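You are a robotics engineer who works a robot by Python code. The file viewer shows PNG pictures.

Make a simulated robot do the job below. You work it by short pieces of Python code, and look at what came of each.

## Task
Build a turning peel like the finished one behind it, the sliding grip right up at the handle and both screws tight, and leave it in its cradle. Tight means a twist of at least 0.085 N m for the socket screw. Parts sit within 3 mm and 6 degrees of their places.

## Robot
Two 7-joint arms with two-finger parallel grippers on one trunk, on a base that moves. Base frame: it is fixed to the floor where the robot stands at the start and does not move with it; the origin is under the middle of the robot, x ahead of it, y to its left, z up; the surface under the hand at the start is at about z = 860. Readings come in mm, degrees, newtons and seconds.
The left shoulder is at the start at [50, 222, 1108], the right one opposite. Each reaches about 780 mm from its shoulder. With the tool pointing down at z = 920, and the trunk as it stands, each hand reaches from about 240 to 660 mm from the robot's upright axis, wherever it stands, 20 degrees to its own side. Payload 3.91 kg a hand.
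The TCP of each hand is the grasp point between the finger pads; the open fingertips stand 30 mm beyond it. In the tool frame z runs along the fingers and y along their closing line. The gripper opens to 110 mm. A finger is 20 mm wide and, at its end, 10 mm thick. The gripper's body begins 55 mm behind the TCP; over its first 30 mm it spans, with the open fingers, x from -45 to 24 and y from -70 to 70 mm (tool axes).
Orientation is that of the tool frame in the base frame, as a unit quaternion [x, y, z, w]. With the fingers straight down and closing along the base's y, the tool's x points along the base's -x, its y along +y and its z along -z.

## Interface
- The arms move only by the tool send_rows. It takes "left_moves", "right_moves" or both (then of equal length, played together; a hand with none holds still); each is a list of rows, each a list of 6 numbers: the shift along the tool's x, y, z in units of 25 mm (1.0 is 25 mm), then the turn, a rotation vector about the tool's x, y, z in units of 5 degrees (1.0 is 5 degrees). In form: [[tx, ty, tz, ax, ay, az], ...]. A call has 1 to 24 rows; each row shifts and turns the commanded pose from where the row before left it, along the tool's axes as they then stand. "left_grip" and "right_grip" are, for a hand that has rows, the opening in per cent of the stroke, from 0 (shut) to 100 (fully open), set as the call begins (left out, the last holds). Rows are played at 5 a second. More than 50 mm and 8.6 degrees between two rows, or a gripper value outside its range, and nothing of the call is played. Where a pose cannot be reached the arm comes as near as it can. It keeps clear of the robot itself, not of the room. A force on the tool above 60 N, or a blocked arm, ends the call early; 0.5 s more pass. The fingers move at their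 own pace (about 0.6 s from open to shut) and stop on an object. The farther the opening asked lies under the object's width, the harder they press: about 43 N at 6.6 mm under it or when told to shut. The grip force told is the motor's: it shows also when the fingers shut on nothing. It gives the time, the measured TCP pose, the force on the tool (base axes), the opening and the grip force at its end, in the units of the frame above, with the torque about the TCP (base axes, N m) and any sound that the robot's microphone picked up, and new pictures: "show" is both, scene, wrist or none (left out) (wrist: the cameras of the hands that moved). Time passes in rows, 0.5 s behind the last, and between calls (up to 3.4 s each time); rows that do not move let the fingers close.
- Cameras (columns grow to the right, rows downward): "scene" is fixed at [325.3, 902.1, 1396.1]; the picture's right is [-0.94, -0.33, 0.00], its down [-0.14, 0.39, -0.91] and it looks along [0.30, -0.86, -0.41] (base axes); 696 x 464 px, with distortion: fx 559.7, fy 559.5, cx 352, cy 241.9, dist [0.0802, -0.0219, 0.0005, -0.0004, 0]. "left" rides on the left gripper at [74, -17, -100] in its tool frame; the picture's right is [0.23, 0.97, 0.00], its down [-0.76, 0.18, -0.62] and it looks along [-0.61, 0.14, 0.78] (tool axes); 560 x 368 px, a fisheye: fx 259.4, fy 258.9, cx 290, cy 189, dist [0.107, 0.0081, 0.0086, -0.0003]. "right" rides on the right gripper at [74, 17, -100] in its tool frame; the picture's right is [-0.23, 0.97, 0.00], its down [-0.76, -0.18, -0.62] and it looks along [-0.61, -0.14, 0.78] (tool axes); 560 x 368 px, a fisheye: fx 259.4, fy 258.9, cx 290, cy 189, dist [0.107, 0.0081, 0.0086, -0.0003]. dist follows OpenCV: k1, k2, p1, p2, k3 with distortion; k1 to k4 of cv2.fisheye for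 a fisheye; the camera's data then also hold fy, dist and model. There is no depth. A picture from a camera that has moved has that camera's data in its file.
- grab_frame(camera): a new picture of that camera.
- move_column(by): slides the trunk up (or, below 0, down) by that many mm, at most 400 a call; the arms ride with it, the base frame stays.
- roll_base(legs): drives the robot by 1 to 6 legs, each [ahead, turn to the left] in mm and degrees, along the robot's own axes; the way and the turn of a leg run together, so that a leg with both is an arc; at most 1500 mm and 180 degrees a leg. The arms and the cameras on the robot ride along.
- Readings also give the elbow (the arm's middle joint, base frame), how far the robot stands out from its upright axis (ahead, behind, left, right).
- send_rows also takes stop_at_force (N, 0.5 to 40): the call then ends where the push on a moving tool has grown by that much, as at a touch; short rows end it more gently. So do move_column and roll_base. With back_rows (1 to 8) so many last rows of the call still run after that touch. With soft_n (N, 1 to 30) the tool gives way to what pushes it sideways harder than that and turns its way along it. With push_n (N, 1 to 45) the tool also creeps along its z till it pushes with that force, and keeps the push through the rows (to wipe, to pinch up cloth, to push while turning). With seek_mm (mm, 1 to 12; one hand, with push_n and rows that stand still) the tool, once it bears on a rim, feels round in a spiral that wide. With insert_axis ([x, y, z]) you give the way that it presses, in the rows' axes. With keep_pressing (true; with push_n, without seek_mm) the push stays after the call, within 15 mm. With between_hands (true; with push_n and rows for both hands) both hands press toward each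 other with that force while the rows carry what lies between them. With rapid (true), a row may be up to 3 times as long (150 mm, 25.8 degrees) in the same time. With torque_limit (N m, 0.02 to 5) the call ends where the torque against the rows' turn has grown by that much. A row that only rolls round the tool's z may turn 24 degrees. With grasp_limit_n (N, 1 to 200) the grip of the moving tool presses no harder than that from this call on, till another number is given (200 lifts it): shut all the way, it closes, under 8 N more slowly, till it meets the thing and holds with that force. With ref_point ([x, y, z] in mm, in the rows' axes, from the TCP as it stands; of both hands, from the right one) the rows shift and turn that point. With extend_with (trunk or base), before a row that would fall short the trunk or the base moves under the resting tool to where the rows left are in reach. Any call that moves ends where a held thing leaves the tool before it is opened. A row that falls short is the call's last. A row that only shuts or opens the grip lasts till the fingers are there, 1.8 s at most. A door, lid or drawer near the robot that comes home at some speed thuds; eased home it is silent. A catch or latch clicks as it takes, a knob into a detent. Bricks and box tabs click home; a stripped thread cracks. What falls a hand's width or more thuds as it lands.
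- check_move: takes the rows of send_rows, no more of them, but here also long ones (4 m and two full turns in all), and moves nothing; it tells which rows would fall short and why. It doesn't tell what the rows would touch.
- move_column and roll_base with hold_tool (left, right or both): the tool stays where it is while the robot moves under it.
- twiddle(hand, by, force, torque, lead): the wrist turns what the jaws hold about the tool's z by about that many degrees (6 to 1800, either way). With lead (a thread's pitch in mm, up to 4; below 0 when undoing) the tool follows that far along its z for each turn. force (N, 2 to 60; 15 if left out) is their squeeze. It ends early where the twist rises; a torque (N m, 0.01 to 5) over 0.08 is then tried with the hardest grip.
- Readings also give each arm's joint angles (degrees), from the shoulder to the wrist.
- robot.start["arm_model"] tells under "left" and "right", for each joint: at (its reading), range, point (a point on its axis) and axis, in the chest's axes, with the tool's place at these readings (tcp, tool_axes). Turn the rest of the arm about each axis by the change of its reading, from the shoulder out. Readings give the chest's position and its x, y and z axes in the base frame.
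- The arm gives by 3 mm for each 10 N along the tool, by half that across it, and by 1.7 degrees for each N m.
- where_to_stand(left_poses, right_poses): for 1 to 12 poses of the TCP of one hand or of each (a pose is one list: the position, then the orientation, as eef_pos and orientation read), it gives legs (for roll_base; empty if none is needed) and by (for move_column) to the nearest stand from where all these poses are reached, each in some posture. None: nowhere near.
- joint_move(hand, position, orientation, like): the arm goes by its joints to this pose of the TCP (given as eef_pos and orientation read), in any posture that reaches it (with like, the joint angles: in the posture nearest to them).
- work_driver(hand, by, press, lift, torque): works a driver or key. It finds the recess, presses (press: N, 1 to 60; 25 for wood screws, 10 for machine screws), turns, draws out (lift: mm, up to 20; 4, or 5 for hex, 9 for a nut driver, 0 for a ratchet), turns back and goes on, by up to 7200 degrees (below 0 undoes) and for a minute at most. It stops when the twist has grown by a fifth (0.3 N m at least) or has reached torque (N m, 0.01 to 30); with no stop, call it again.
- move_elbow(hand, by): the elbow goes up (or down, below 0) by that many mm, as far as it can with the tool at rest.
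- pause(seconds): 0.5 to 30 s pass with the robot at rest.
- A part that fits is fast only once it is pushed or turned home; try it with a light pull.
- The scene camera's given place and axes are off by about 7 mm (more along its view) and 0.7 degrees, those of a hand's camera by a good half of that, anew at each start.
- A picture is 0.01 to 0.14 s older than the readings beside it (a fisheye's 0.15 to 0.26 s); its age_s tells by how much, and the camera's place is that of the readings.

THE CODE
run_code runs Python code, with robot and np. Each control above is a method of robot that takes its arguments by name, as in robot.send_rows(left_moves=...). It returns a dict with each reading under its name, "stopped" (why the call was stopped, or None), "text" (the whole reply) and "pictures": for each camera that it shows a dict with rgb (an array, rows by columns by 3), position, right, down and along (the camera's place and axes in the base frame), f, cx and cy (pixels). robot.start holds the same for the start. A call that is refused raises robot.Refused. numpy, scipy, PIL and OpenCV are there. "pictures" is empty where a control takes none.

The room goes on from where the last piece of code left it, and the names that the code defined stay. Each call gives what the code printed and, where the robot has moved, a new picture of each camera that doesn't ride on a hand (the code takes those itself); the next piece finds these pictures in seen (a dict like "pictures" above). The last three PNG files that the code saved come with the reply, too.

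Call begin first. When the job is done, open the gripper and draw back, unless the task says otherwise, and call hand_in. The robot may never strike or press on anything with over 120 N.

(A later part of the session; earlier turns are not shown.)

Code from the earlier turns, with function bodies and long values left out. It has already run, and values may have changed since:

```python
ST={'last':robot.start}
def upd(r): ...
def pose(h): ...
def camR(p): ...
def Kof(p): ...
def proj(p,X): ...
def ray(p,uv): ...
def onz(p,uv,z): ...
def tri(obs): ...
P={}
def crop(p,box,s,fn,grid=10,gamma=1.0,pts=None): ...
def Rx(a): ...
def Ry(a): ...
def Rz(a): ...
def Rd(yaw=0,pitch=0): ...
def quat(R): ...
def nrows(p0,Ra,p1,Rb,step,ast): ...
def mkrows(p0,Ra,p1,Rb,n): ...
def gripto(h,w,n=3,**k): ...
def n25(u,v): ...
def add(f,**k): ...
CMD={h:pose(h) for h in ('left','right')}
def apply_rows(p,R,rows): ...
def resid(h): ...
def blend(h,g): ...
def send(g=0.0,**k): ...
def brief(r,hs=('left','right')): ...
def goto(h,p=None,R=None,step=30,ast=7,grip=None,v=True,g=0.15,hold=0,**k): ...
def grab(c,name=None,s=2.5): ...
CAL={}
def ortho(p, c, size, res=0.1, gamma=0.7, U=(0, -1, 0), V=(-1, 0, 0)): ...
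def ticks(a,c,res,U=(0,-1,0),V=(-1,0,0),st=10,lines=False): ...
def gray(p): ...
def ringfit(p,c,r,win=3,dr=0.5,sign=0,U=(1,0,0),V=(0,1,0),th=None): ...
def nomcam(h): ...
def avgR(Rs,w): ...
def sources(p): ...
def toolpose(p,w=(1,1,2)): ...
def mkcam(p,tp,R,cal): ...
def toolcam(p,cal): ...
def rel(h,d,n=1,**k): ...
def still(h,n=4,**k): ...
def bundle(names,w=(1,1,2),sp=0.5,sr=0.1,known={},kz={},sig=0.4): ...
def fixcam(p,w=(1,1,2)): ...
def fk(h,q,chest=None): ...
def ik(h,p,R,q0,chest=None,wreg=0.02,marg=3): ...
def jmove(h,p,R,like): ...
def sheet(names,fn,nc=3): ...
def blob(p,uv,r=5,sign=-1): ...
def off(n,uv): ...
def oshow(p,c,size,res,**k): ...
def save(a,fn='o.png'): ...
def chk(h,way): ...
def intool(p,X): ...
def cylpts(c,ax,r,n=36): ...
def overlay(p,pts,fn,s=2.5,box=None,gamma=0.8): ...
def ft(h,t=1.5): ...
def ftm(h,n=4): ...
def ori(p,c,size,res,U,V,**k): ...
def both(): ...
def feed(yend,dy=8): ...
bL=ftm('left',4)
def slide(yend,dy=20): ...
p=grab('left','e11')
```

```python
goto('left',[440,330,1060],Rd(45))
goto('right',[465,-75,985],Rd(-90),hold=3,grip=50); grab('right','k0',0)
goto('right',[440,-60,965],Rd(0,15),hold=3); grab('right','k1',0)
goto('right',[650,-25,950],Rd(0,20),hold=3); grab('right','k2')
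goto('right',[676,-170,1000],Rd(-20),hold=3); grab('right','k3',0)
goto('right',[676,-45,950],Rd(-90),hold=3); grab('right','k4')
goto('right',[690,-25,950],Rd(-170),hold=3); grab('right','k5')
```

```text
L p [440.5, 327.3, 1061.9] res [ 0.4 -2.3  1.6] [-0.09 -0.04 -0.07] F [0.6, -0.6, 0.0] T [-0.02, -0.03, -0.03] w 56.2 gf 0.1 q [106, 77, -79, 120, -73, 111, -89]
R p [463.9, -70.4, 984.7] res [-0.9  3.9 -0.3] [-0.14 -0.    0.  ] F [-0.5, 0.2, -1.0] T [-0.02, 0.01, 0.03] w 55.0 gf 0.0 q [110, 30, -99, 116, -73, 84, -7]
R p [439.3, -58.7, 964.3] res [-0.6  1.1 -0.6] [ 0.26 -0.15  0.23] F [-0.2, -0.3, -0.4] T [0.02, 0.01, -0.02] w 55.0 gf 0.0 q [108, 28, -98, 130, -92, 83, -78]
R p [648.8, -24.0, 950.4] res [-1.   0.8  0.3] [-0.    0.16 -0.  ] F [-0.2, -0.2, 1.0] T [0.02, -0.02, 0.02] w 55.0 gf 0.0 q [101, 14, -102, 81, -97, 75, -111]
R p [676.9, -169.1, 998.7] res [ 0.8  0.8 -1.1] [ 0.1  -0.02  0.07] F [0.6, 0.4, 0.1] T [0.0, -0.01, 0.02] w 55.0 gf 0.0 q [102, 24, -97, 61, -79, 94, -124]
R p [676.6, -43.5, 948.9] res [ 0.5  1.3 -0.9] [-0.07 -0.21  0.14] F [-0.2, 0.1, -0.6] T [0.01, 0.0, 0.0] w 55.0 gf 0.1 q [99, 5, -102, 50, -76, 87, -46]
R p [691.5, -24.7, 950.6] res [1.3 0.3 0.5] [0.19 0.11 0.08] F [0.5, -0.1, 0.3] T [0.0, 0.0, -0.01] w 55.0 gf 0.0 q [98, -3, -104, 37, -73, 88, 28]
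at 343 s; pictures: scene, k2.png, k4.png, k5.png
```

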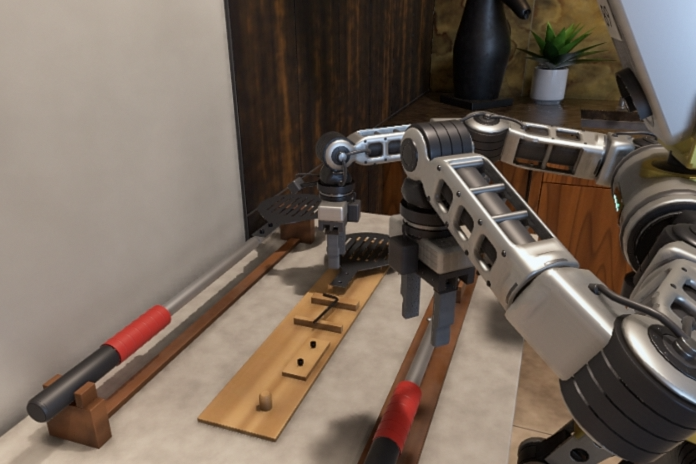

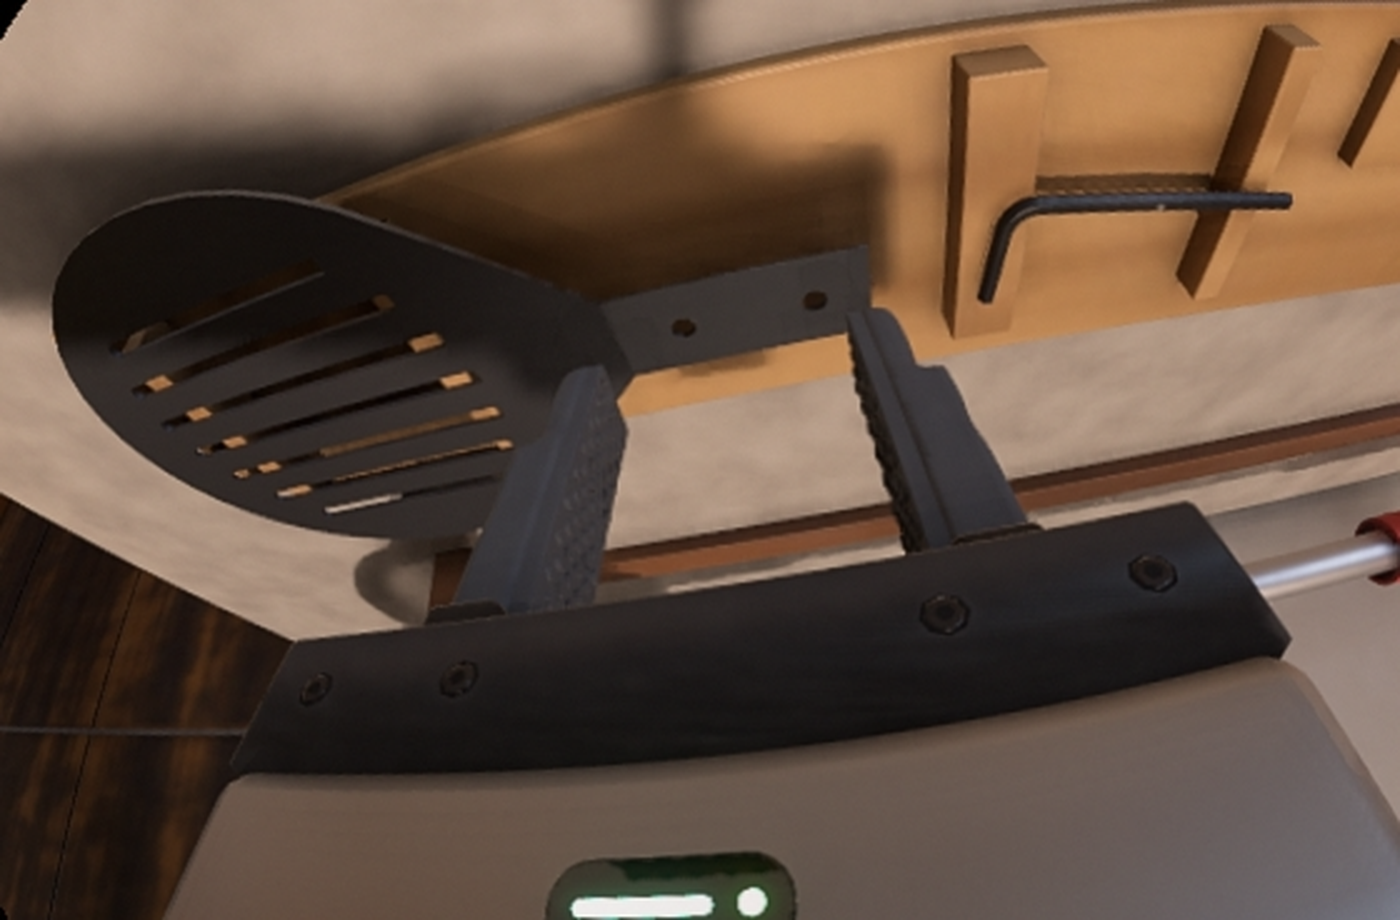

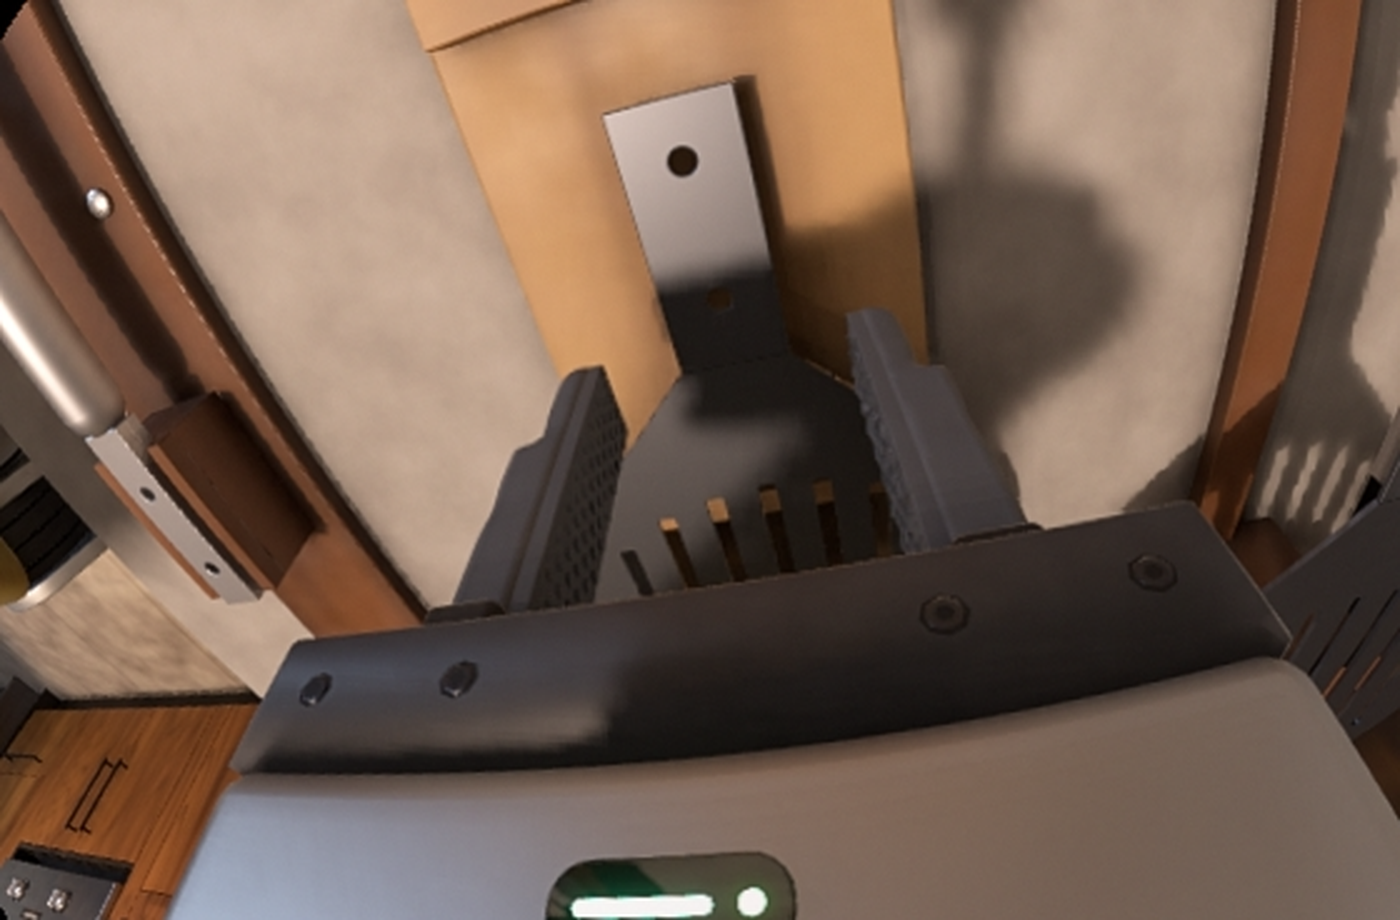

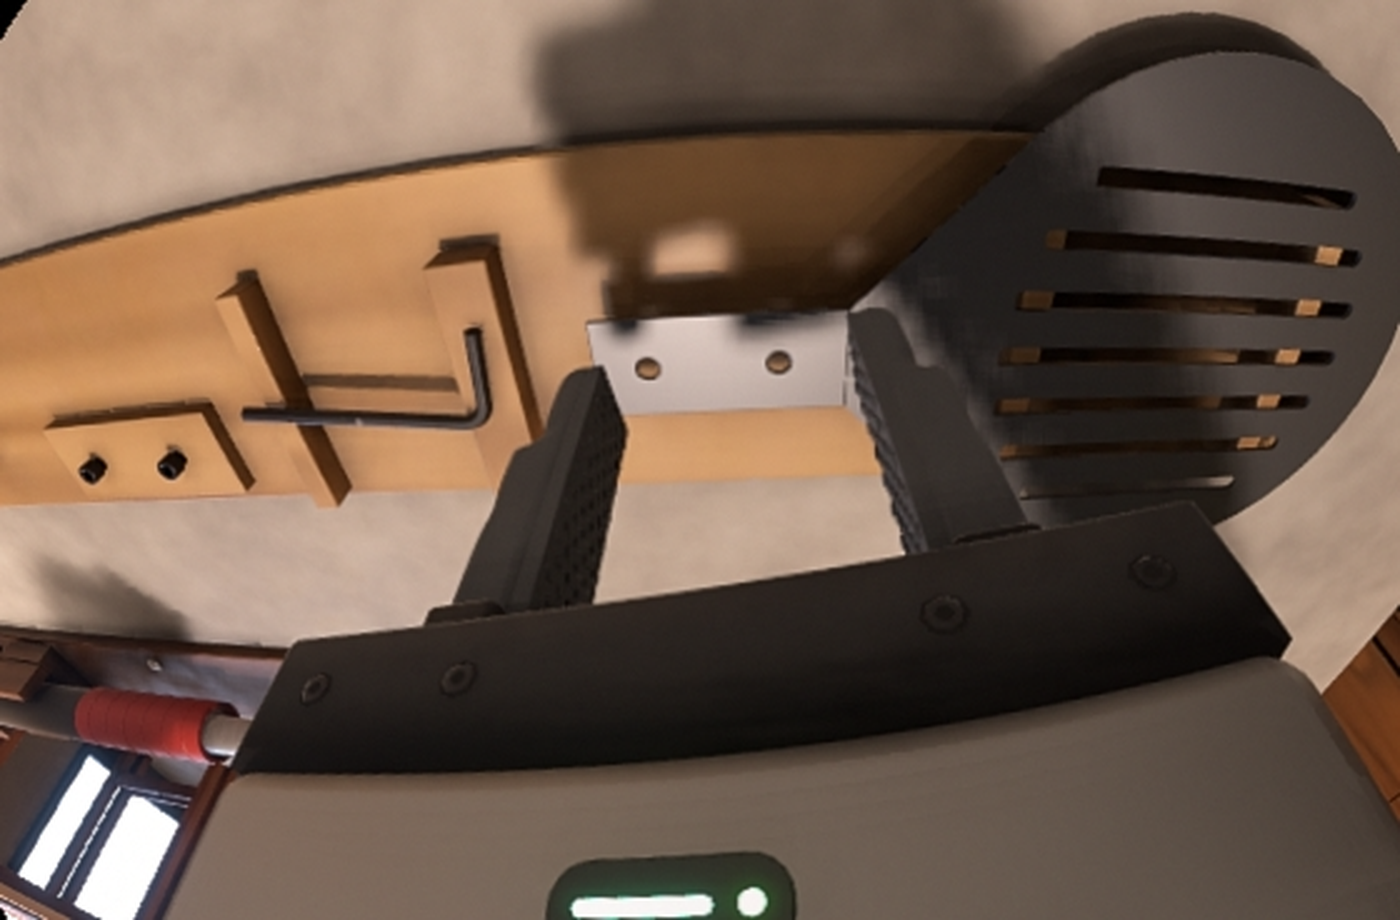

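```python
T=lambda **k: tri([(P[n],n25(*uv)) for n,uv in k.items()])
print('C',T(k2=(683,327),k4=(720,299),k5=(778,362),r10=(723,393)))
print('D',T(k2=(815,300),k4=(682,161),k5=(648,368),r10=(838,371)))
print('keytip',T(k2=(1291,200),k5=(243,414),r11=(910,377)))
print('keyshort',T(k2=(985,301),k5=(471,329),r11=(644,482)))
a=[oshow(P['k4'],(676.5,-25,886),(110,44),0.1,st=5,gamma=0.5),oshow(P['k5'],(676.5,-25,886),(110,44),0.1,st=5,gamma=0.5),ori(P['k2'],(661.5,-25,886),(110,16),0.1,(0,-1,0),(0,0,-1),gamma=0.4,st=5),ori(P['k5'],(691.5,-25,886),(110,16),0.1,(0,-1,0),(0,0,-1),gamma=0.4,st=5)]
save(np.vstack(a),'a.png')
a=[oshow(P['k0'],(465,-55,906.7),(130,50),0.1,st=5),oshow(P['k1'],(465,-55,906.7),(130,60),0.1,st=5),]
save(np.vstack(a),'b.png')
save(oshow(P['k3'],(676.5,-125,886),(300,200),0.25,gamma=0.5),'c.png')
```

```text
C (array([675.38, -37.9 , 888.13]), [[1.4, -0.1], [-0.1, -0.6], [0.1, 0.2], [-1.6, 0.2]])
D (array([675.16,   0.23, 888.36]), [[1.2, -0.0], [0.5, -0.8], [-0.5, 0.5], [-1.9, -0.0]])
keytip (array([667.7 , 147.86, 885.27]), [[-0.3, 0.7], [-0.4, 0.0], [-0.3, -0.9]])
keyshort (array([691.02,  51.34, 885.32]), [[0.6, -0.0], [-0.2, -0.5], [-0.7, -0.2]])
at 343 s; pictures: a.png, b.png, c.png
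```

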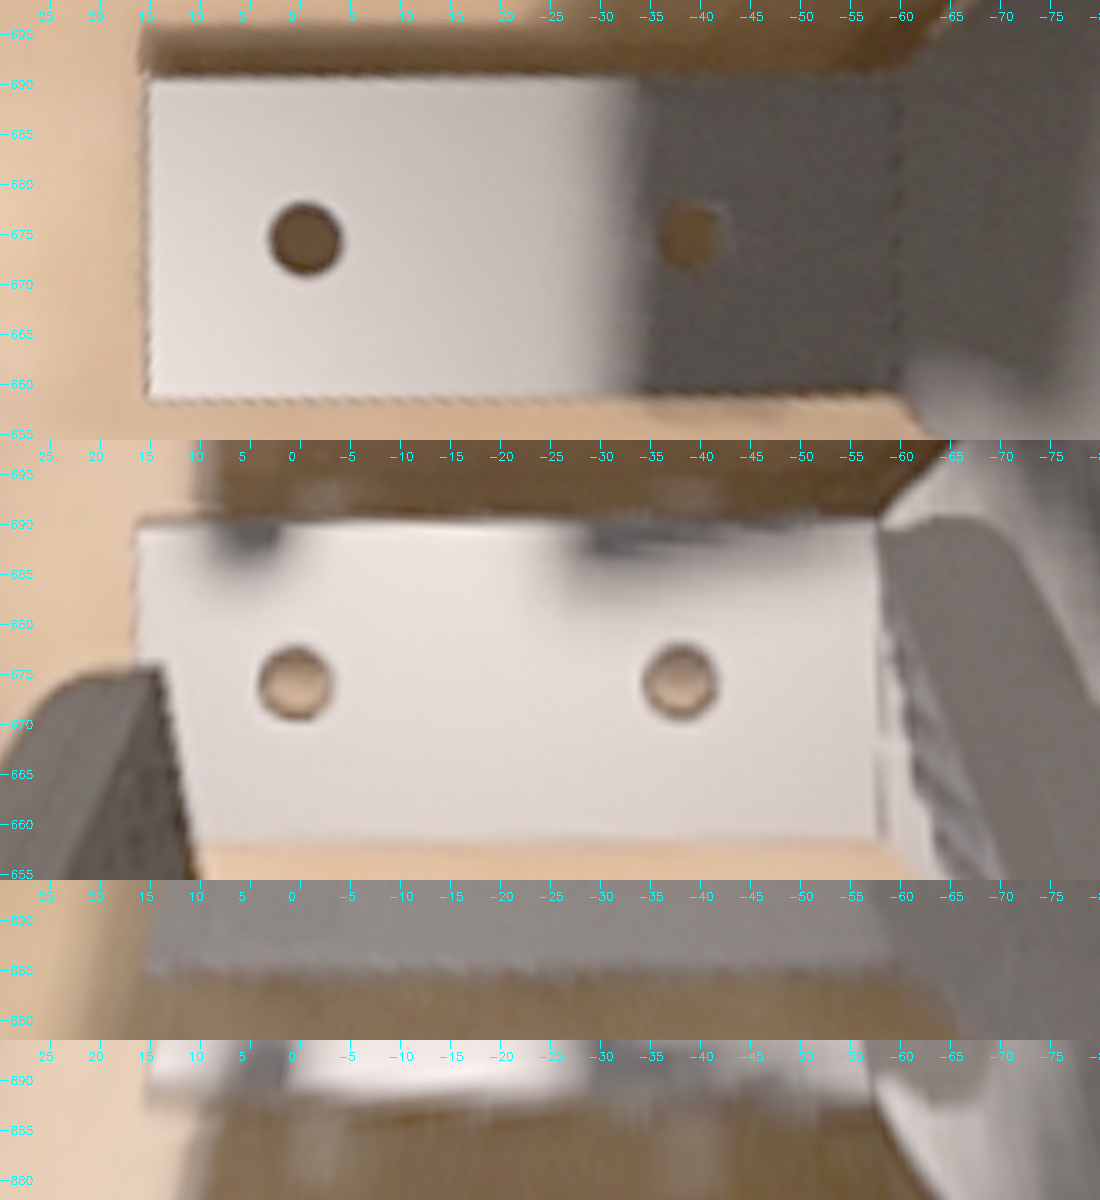

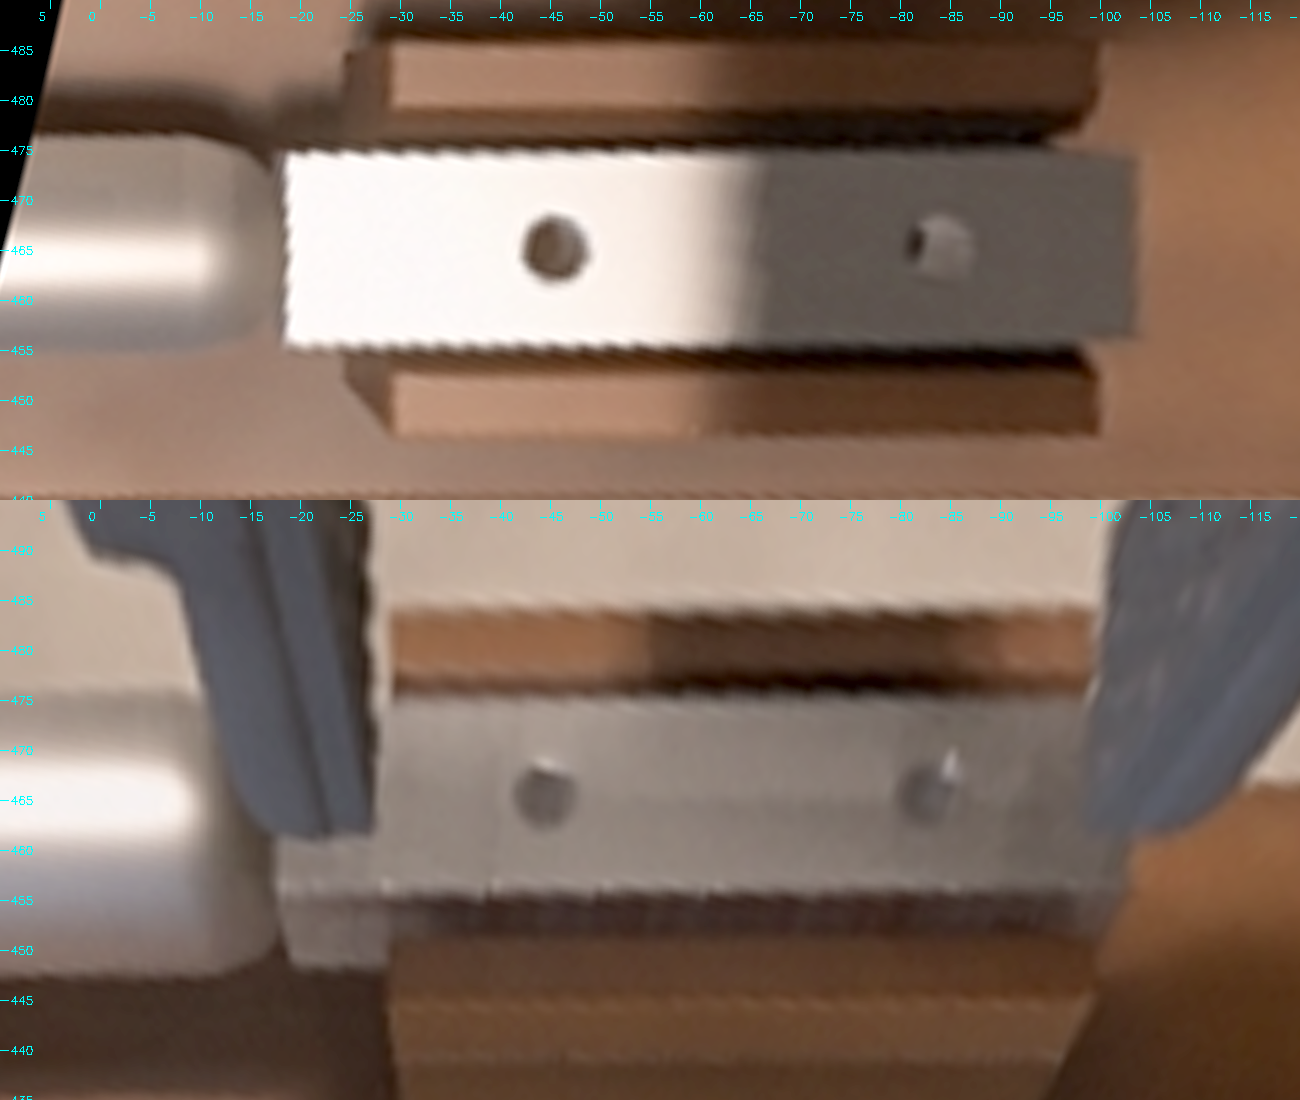

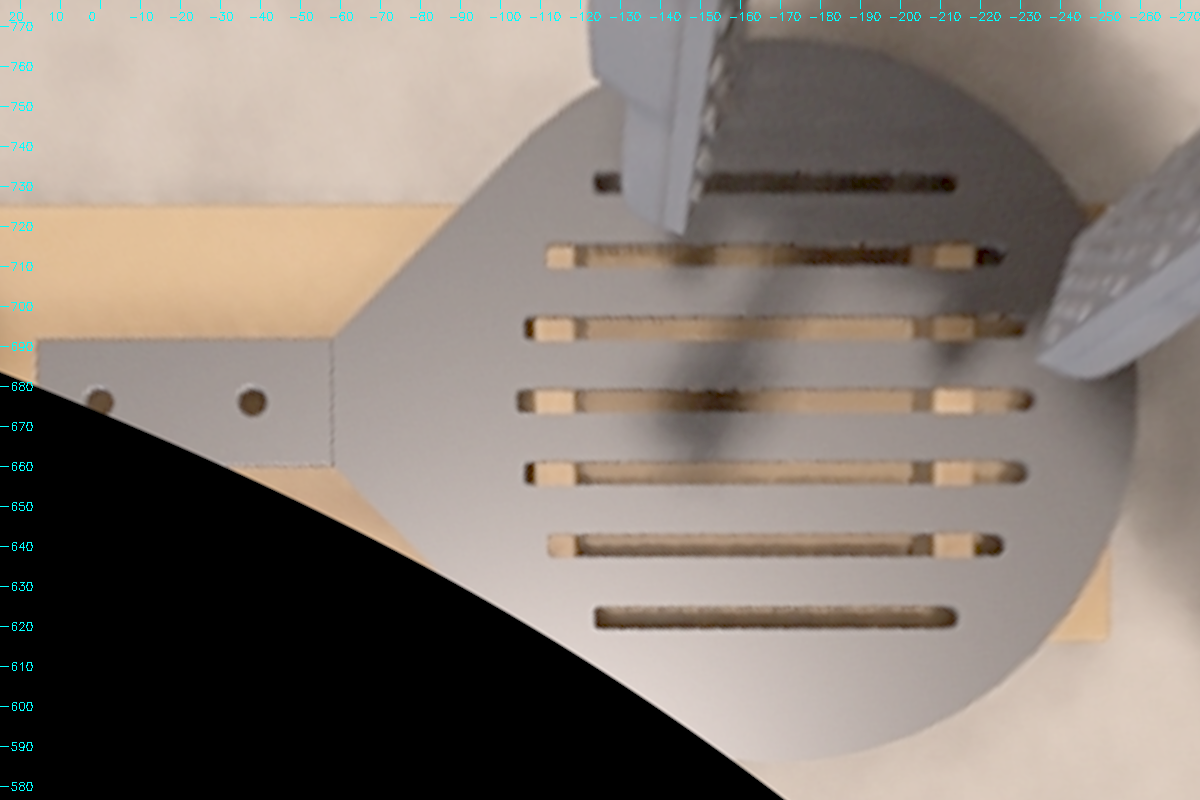

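```python
def touch(h,maxd=10,st=0.7,thr=3.0,v=True):
    f0=ftm(h,3)[2]; log=[]
    for i in range(int(maxd/st)):
        r=goto(h,CMD[h][0]+[0,0,-st],v=False,g=0,hold=5); f=r[h+'_force'][2]-f0; log.append((round(CMD[h][0][2],1),r[h+'_eef_pos'][2],round(f,1)))
        if f>thr or r['stopped']: break
    z=CMD[h][0][2]+f/3.2
    if v: print(log[-6:],'contact at cmd z',round(z,2))
    return z
goto('right',[676,-100,980],Rd(-90),grip=0); goto('right',[676,-165,935],Rd(-90),hold=2,step=12); goto('right',[676,-165,922],hold=2,step=5)
zb=touch('right')
goto('right',[676,-165,985],grip=0); goto('right',[465.3,-84,970],grip=29,hold=2); goto('right',[465.3,-84,940],step=8,hold=2)
zc=touch('right')
goto('right',[465.3,-84,945],g=0); gripto('right',0,4); goto('right',[465.3,-64,941],g=0)
zt=touch('right')
goto('right',[465.3,-64,985],grip=45)
```

```text
R p [677.3, -100.5, 981.4] res [ 1.1 -0.4  1.2] [ 0.14  0.   -0.  ] F [0.0, 0.1, -0.9] T [0.03, 0.04, -0.02] w 0.0 gf 32.4 q [102, 14, -101, 56, -76, 90, -49]
R p [676.3, -165.2, 935.5] res [ 0.3 -0.2  0.4] [ 0.14 -0.    0.14] F [0.5, 0.6, 0.4] T [-0.05, 0.0, -0.02] w 0.0 gf 31.9 q [98, 24, -103, 63, -79, 85, -52]
R p [676.8, -165.4, 920.5] res [ 0.7 -0.3 -1.3] [ 0.12  0.   -0.02] F [0.1, -0.4, -0.2] T [-0.02, 0.0, 0.0] w 0.0 gf 32.5 q [97, 24, -103, 63, -80, 84, -52]
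[(np.float64(920.4), 920.8, np.float64(0.2)), (np.float64(919.7), 918.1, np.float64(0.7)), (np.float64(919.0), 918.1, np.float64(0.0)), (np.float64(918.3), 917.1, np.float64(1.1)), (np.float64(917.6), 918.4, np.float64(2.5)), (np.float64(916.9), 918.4, np.float64(3.2))] contact at cmd z 917.89
R p [673.0, -165.6, 985.6] res [-2.5 -0.5  0.5] [ 0.1  -0.    0.12] F [0.1, -0.2, -0.1] T [0.01, 0.0, 0.02] w 0.0 gf 32.4 q [103, 24, -100, 63, -77, 91, -52]
R p [464.6, -86.4, 973.2] res [-0.6 -2.   2.7] [ 0.08 -0.    0.1 ] F [-0.6, 0.0, 0.5] T [0.02, 0.01, -0.02] w 31.9 gf 0.0 q [109, 33, -100, 118, -76, 83, -8]
R p [464.7, -83.5, 940.9] res [-0.5  0.4  0.8] [ 0.07 -0.    0.09] F [-0.2, -0.3, 0.6] T [0.02, 0.0, 0.03] w 31.9 gf 0.1 q [106, 32, -102, 118, -80, 80, -6]
[(np.float64(937.3), 936.7, np.float64(-0.4)), (np.float64(936.6), 935.7, np.float64(-1.0)), (np.float64(935.9), 934.4, np.float64(-0.1)), (np.float64(935.2), 934.4, np.float64(0.2)), (np.float64(934.5), 934.0, np.float64(1.5)), (np.float64(933.8), 934.0, np.float64(4.3))] contact at cmd z 935.19
R p [465.1, -82.9, 944.0] res [-0.2  1.1 -1. ] [ 0.07 -0.    0.09] F [-0.5, -0.2, -0.1] T [0.01, -0.01, -0.01] w 31.9 gf 0.1 q [106, 32, -102, 118, -80, 81, -6]
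R p [465.2, -83.0, 944.0] res [-0.1  1.  -1. ] [ 0.07  0.   -0.08] F [0.6, -0.2, -0.7] T [-0.02, 0.0, 0.02] w 0.0 gf 32.9 q [106, 32, -102, 118, -80, 81, -6]
R p [464.8, -64.1, 942.0] res [-0.5 -0.1  1. ] [-0.01  0.08  0.09] F [0.3, 0.0, 0.0] T [-0.01, -0.01, 0.0] w 0.0 gf 33.3 q [106, 28, -102, 116, -80, 80, -5]
[(np.float64(938.2), 938.3, np.float64(-0.7)), (np.float64(937.5), 938.1, np.float64(-0.2)), (np.float64(936.8), 935.8, np.float64(1.6)), (np.float64(936.1), 935.8, np.float64(1.8)), (np.float64(935.4), 935.8, np.float64(2.4)), (np.float64(934.7), 935.8, np.float64(3.8))] contact at cmd z 935.89
R p [465.8, -62.6, 986.2] res [0.4 1.2 1. ] [-0.15 -0.21 -0.06] F [0.5, -0.2, -0.5] T [-0.02, 0.04, -0.01] w 49.3 gf 0.0 q [110, 28, -98, 114, -74, 84, -6]
at 393 s; pictures: scene
```

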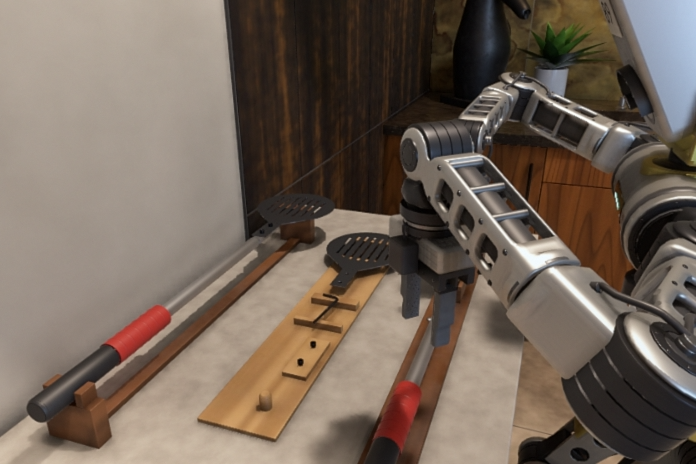

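```python
goto('right',[675.3,-46,970],Rd(-90),hold=2,grip=40); goto('right',[675.3,-46,930],step=8,hold=3,g=0.2)
p=grab('right','k6',0)
def holes(p,Xs,r=3.4,win=2.5,**k): return [ringfit(p,X,r,win=win,**k) for X in Xs]
for q,s in holes(p,[(675.3,-38,888.3),(675.3,0.2,888.3)]): print(q,s,intool(p,q))
print(p['tp'][0],CMD['right'][0]); save(oshow(p,(675.3,-25,888.3),(110,60),0.1,st=5,gamma=0.5))
```

```text
R p [674.2, -45.2, 968.2] res [-0.9  0.7 -1.5] [ 0.   -0.14  0.07] F [-0.5, 0.2, -0.8] T [-0.01, -0.01, 0.0] w 44.2 gf 0.1 q [99, 6, -99, 51, -78, 90, -46]
R p [672.6, -47.5, 930.6] res [-2.2 -1.2  0.5] [-0.06 -0.18 -0.01] F [0.0, 0.7, 0.2] T [0.01, 0.01, 0.02] w 44.2 gf 0.1 q [96, 6, -100, 52, -80, 86, -45]
[675.75 -36.95 888.3 ] 0.7367214090234183 [ 9.93  1.13 41.91]
[675.1   0.5 888.3] 2.298961706683116 [47.38  0.5  41.88]
[674.53 -46.85 930.22] [674.76 -46.3  930.12]
at 397 s; pictures: scene, o.png
```

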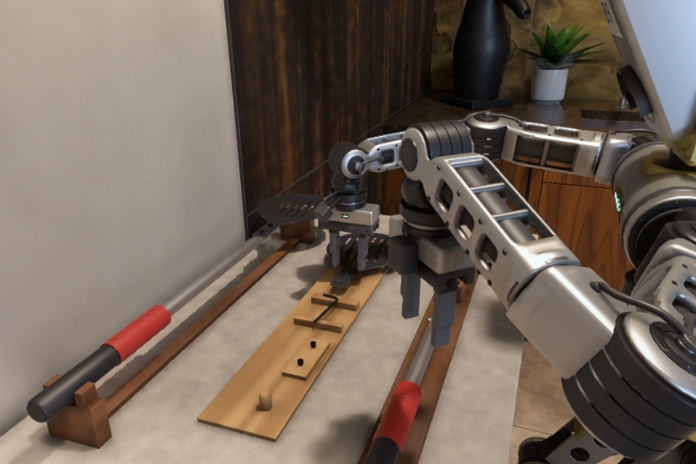

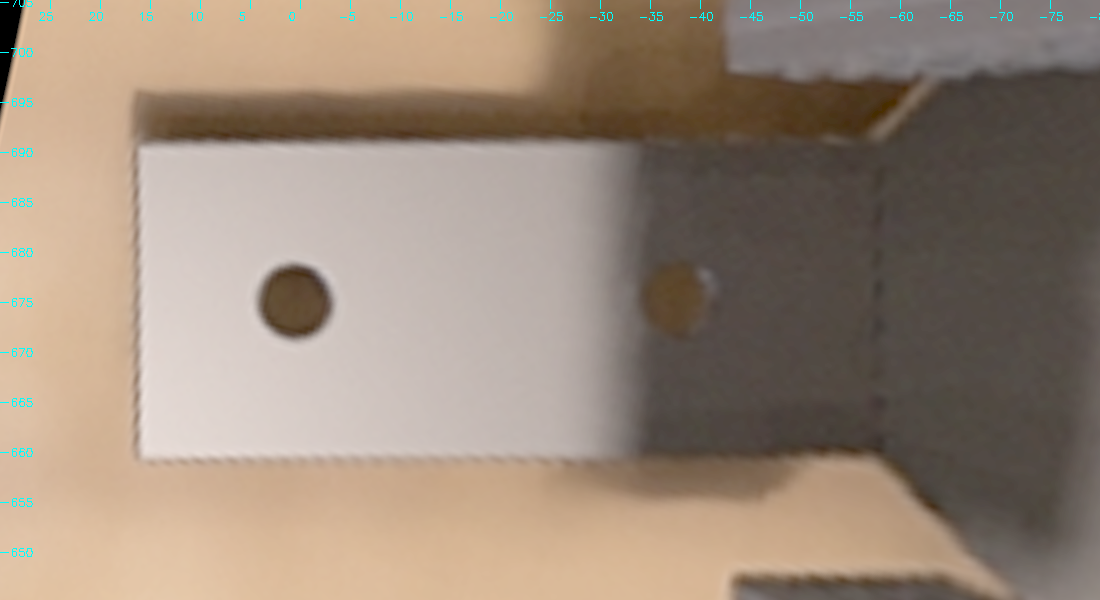

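```python
c=CMD['right'][0]
goto('right',[c[0]+0.6,c[1]+1.8,914.7],step=4,hold=3,g=0)
bR=ftm('right',4); print(bR)
gripto('right',35,3); gripto('right',20,4); print(ftm('right',3)-bR)
pa=grab('right','k7',0)
goto('right',CMD['right'][0]+[0,0,8],step=1.5,hold=3,g=0); print(ftm('right',5)-bR)
pb=grab('right','k8')
for p in (pa,pb):
    tc=toolcam(p,CAL['right']); print([ringfit(tc,X,3.5,win=2.5) for X in [(8,0,26.5),(45.7,0,26.5)]])
```

```text
R p [674.9, -41.9, 912.8] res [-0.5  2.6 -1.9] [-0.06 -0.18 -0.01] F [0.8, 1.0, 0.0] T [0.02, -0.02, 0.02] w 44.2 gf 0.0 q [94, 6, -101, 52, -80, 84, -45]
[ 0.02  0.33 -0.23 -0.   -0.01 -0.02]
R p [674.9, -41.9, 912.9] res [-0.5  2.6 -1.8] [-0.06 -0.18 -0.01] F [0.5, -0.8, -0.1] T [-0.01, -0.02, -0.01] w 34.9 gf 0.0 q [94, 6, -101, 52, -80, 84, -45]
R p [674.9, -42.0, 912.9] res [-0.5  2.5 -1.8] [-0.06 -0.18 -0.01] F [-0.5, -0.4, 0.0] T [0.03, 0.04, 0.02] w 31.9 gf 42.5 q [94, 6, -101, 52, -80, 84, -45]
[-0.26 -0.46  0.56  0.    0.03 -0.01]
R p [674.6, -44.2, 922.8] res [-0.8  0.3  0.1] [ 0.18 -0.09 -0.01] F [0.5, -0.1, -0.2] T [0.12, 0.02, 0.01] w 31.9 gf 42.6 q [95, 6, -101, 52, -80, 85, -45]
[ 0.15 -0.62 -0.64  0.09  0.01  0.01]
[(array([ 7.2 , -0.55, 26.5 ]), np.float64(0.47586672646440914)), (array([44.65, -0.4 , 26.5 ]), np.float64(2.362905099661835))]
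[(array([ 5.95,  0.1 , 26.5 ]), np.float64(0.7024844905286814)), (array([44.2 , -0.55, 26.5 ]), np.float64(2.1097134885783313))]
at 409 s; pictures: scene, k8.png
```

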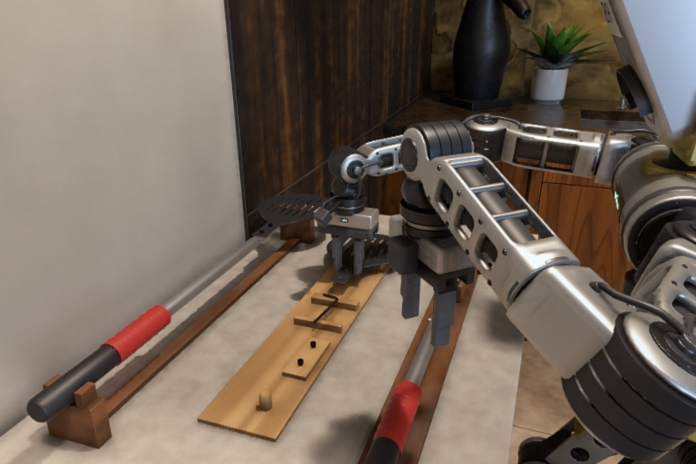

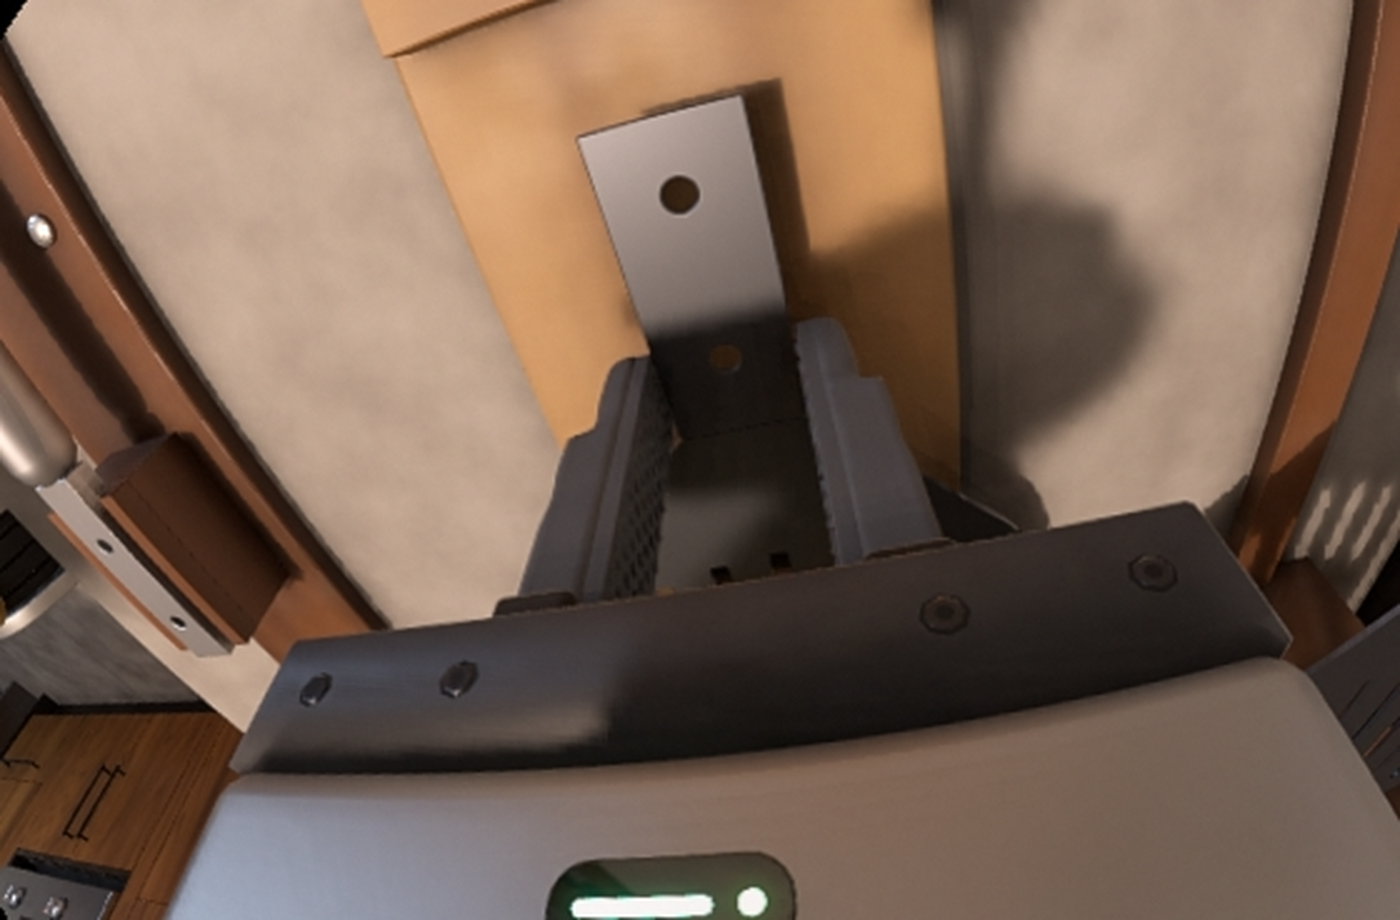

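```python
goto('right',CMD['right'][0]+[0,0,15],step=2,hold=3,g=0); print(ftm('right',6)-bR)
pc=grab('right','k9',0)
for p in (pa,pb,pc):
    tc=toolcam(p,CAL['right']); print([ringfit(tc,X,3.5,win=2.5) for X in [(7,0,26.5),(44.7,0,26.5)]])
save(np.vstack([oshow(toolcam(P[n],CAL['right']),(10,0,26.5),(130,40),0.1,U=(-1,0,0),V=(0,-1,0),gamma=0.45,st=5) for n in ('k7','k8','k9')]))
s=grab('scene','s1',0); crop(s,(300,200,420,310),8,'a.png',gamma=0.7)
```

```text
R p [676.1, -43.1, 937.4] res [ 0.7  1.4 -0.3] [ 0.18 -0.09 -0.01] F [0.6, -0.4, -0.8] T [0.11, 0.03, -0.06] w 31.9 gf 42.9 q [96, 6, -100, 51, -79, 86, -45]
[ 0.24 -0.49 -0.72  0.09  0.03  0.03]
[(array([ 7.2 , -0.55, 26.5 ]), np.float64(0.47586672646440914)), (array([44.65, -0.4 , 26.5 ]), np.float64(2.362905099661835))]
[(array([ 5.95,  0.1 , 26.5 ]), np.float64(0.7024844905286814)), (array([44.2 , -0.55, 26.5 ]), np.float64(2.1097134885783313))]
[(array([ 6.25,  0.15, 26.5 ]), np.float64(1.0597501386443116)), (array([43.4 , -0.85, 26.5 ]), np.float64(1.2908656343206621))]
at 414 s; pictures: scene, o.png, a.png
```

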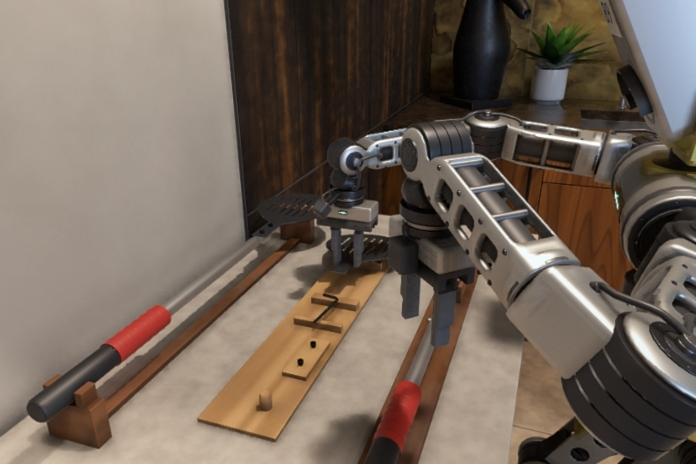

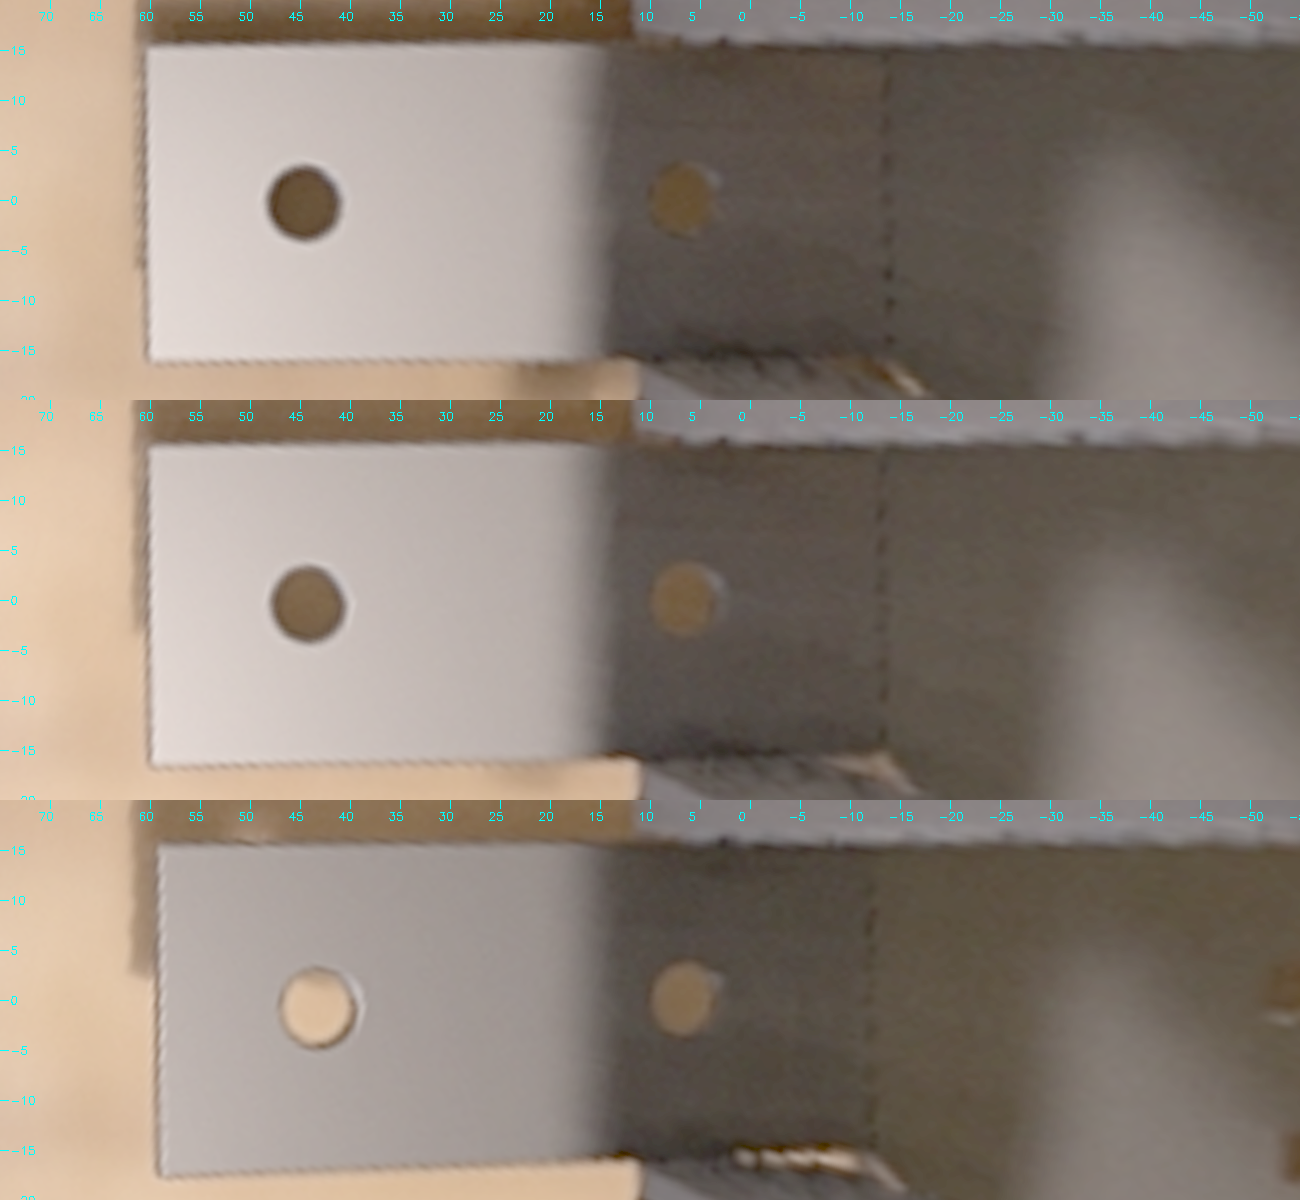

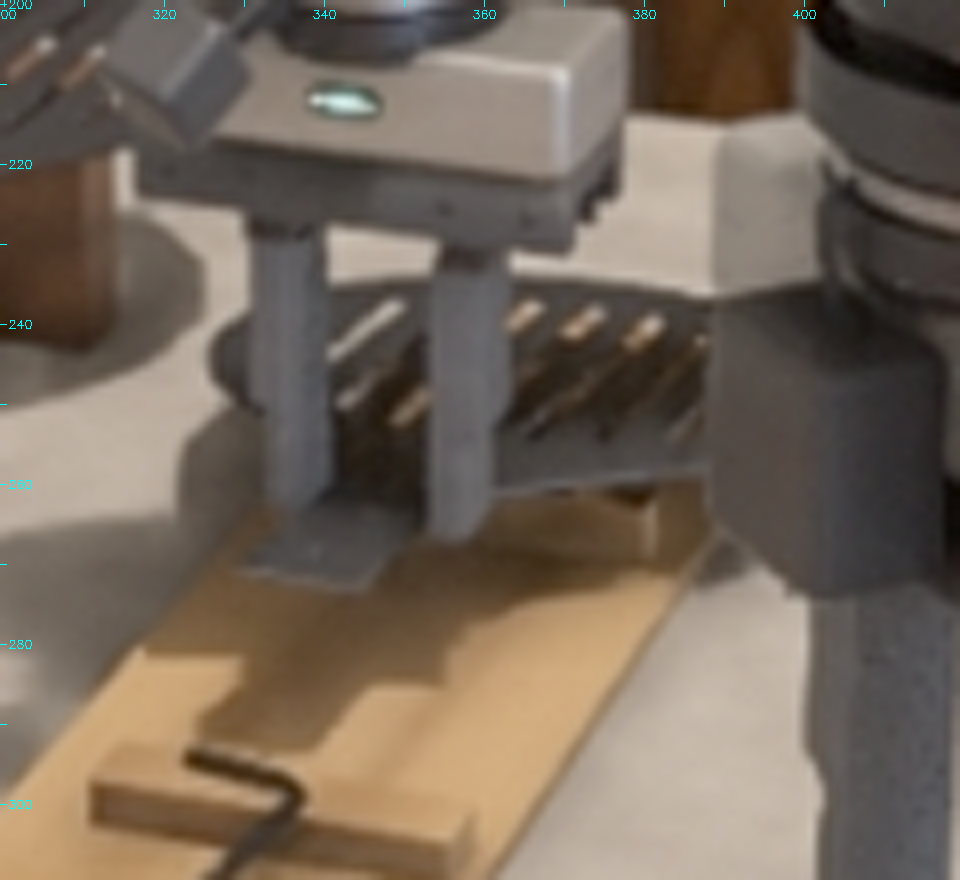

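```python
goto('right',CMD['right'][0]+[0,0,-21],step=2,hold=3,g=0); print(ftm('right',3)-bR)
goto('right',CMD['right'][0]+[0,0,-2],step=1,hold=3,g=0); print(ftm('right',3)-bR)
gripto('right',40,4)
p=grab('right','k10',0); a1=oshow(toolcam(p,CAL['right']),(10,0,26.5),(130,50),0.1,U=(-1,0,0),V=(0,-1,0),gamma=0.45,st=5)
goto('right',CMD['right'][0]+[0,0,-13],step=3,hold=3,g=0); print(ftm('right',3)-bR)
p=grab('right','k11',0); save(np.vstack([a1,oshow(toolcam(p,CAL['right']),(10,0,13.5),(130,50),0.1,U=(-1,0,0),V=(0,-1,0),gamma=0.45,st=5)]))
```

```text
R p [675.8, -44.0, 916.1] res [ 0.4  0.5 -0.6] [-0.31 -0.09 -0.01] F [1.0, -0.1, 0.3] T [-0.14, -0.01, 0.05] w 31.9 gf 43.3 q [94, 5, -101, 51, -80, 85, -45]
[ 0.11 -0.43  0.53 -0.08 -0.02  0.05]
R p [675.1, -42.8, 915.1] res [-0.3  1.7  0.4] [-0.15 -0.09 -0.01] F [-0.8, 1.0, 0.0] T [-0.14, -0.02, -0.05] w 31.9 gf 42.8 q [94, 5, -101, 51, -80, 84, -45]
[ 0.08 -0.12  0.29 -0.09 -0.01  0.03]
R p [675.1, -42.9, 915.1] res [-0.3  1.6  0.4] [-0.15 -0.09 -0.01] F [0.3, -0.2, 0.2] T [-0.01, 0.03, 0.02] w 39.8 gf 0.0 q [94, 6, -101, 51, -80, 84, -45]
R p [675.6, -43.9, 902.6] res [0.2 0.6 0.9] [-0.15 -0.09 -0.01] F [0.1, 0.3, 0.6] T [0.0, -0.02, 0.0] w 39.8 gf 0.2 q [93, 5, -101, 51, -81, 83, -45]
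[ 0.08 -0.33 -0.01 -0.01 -0.    0.02]
at 425 s; pictures: scene, o.png
```

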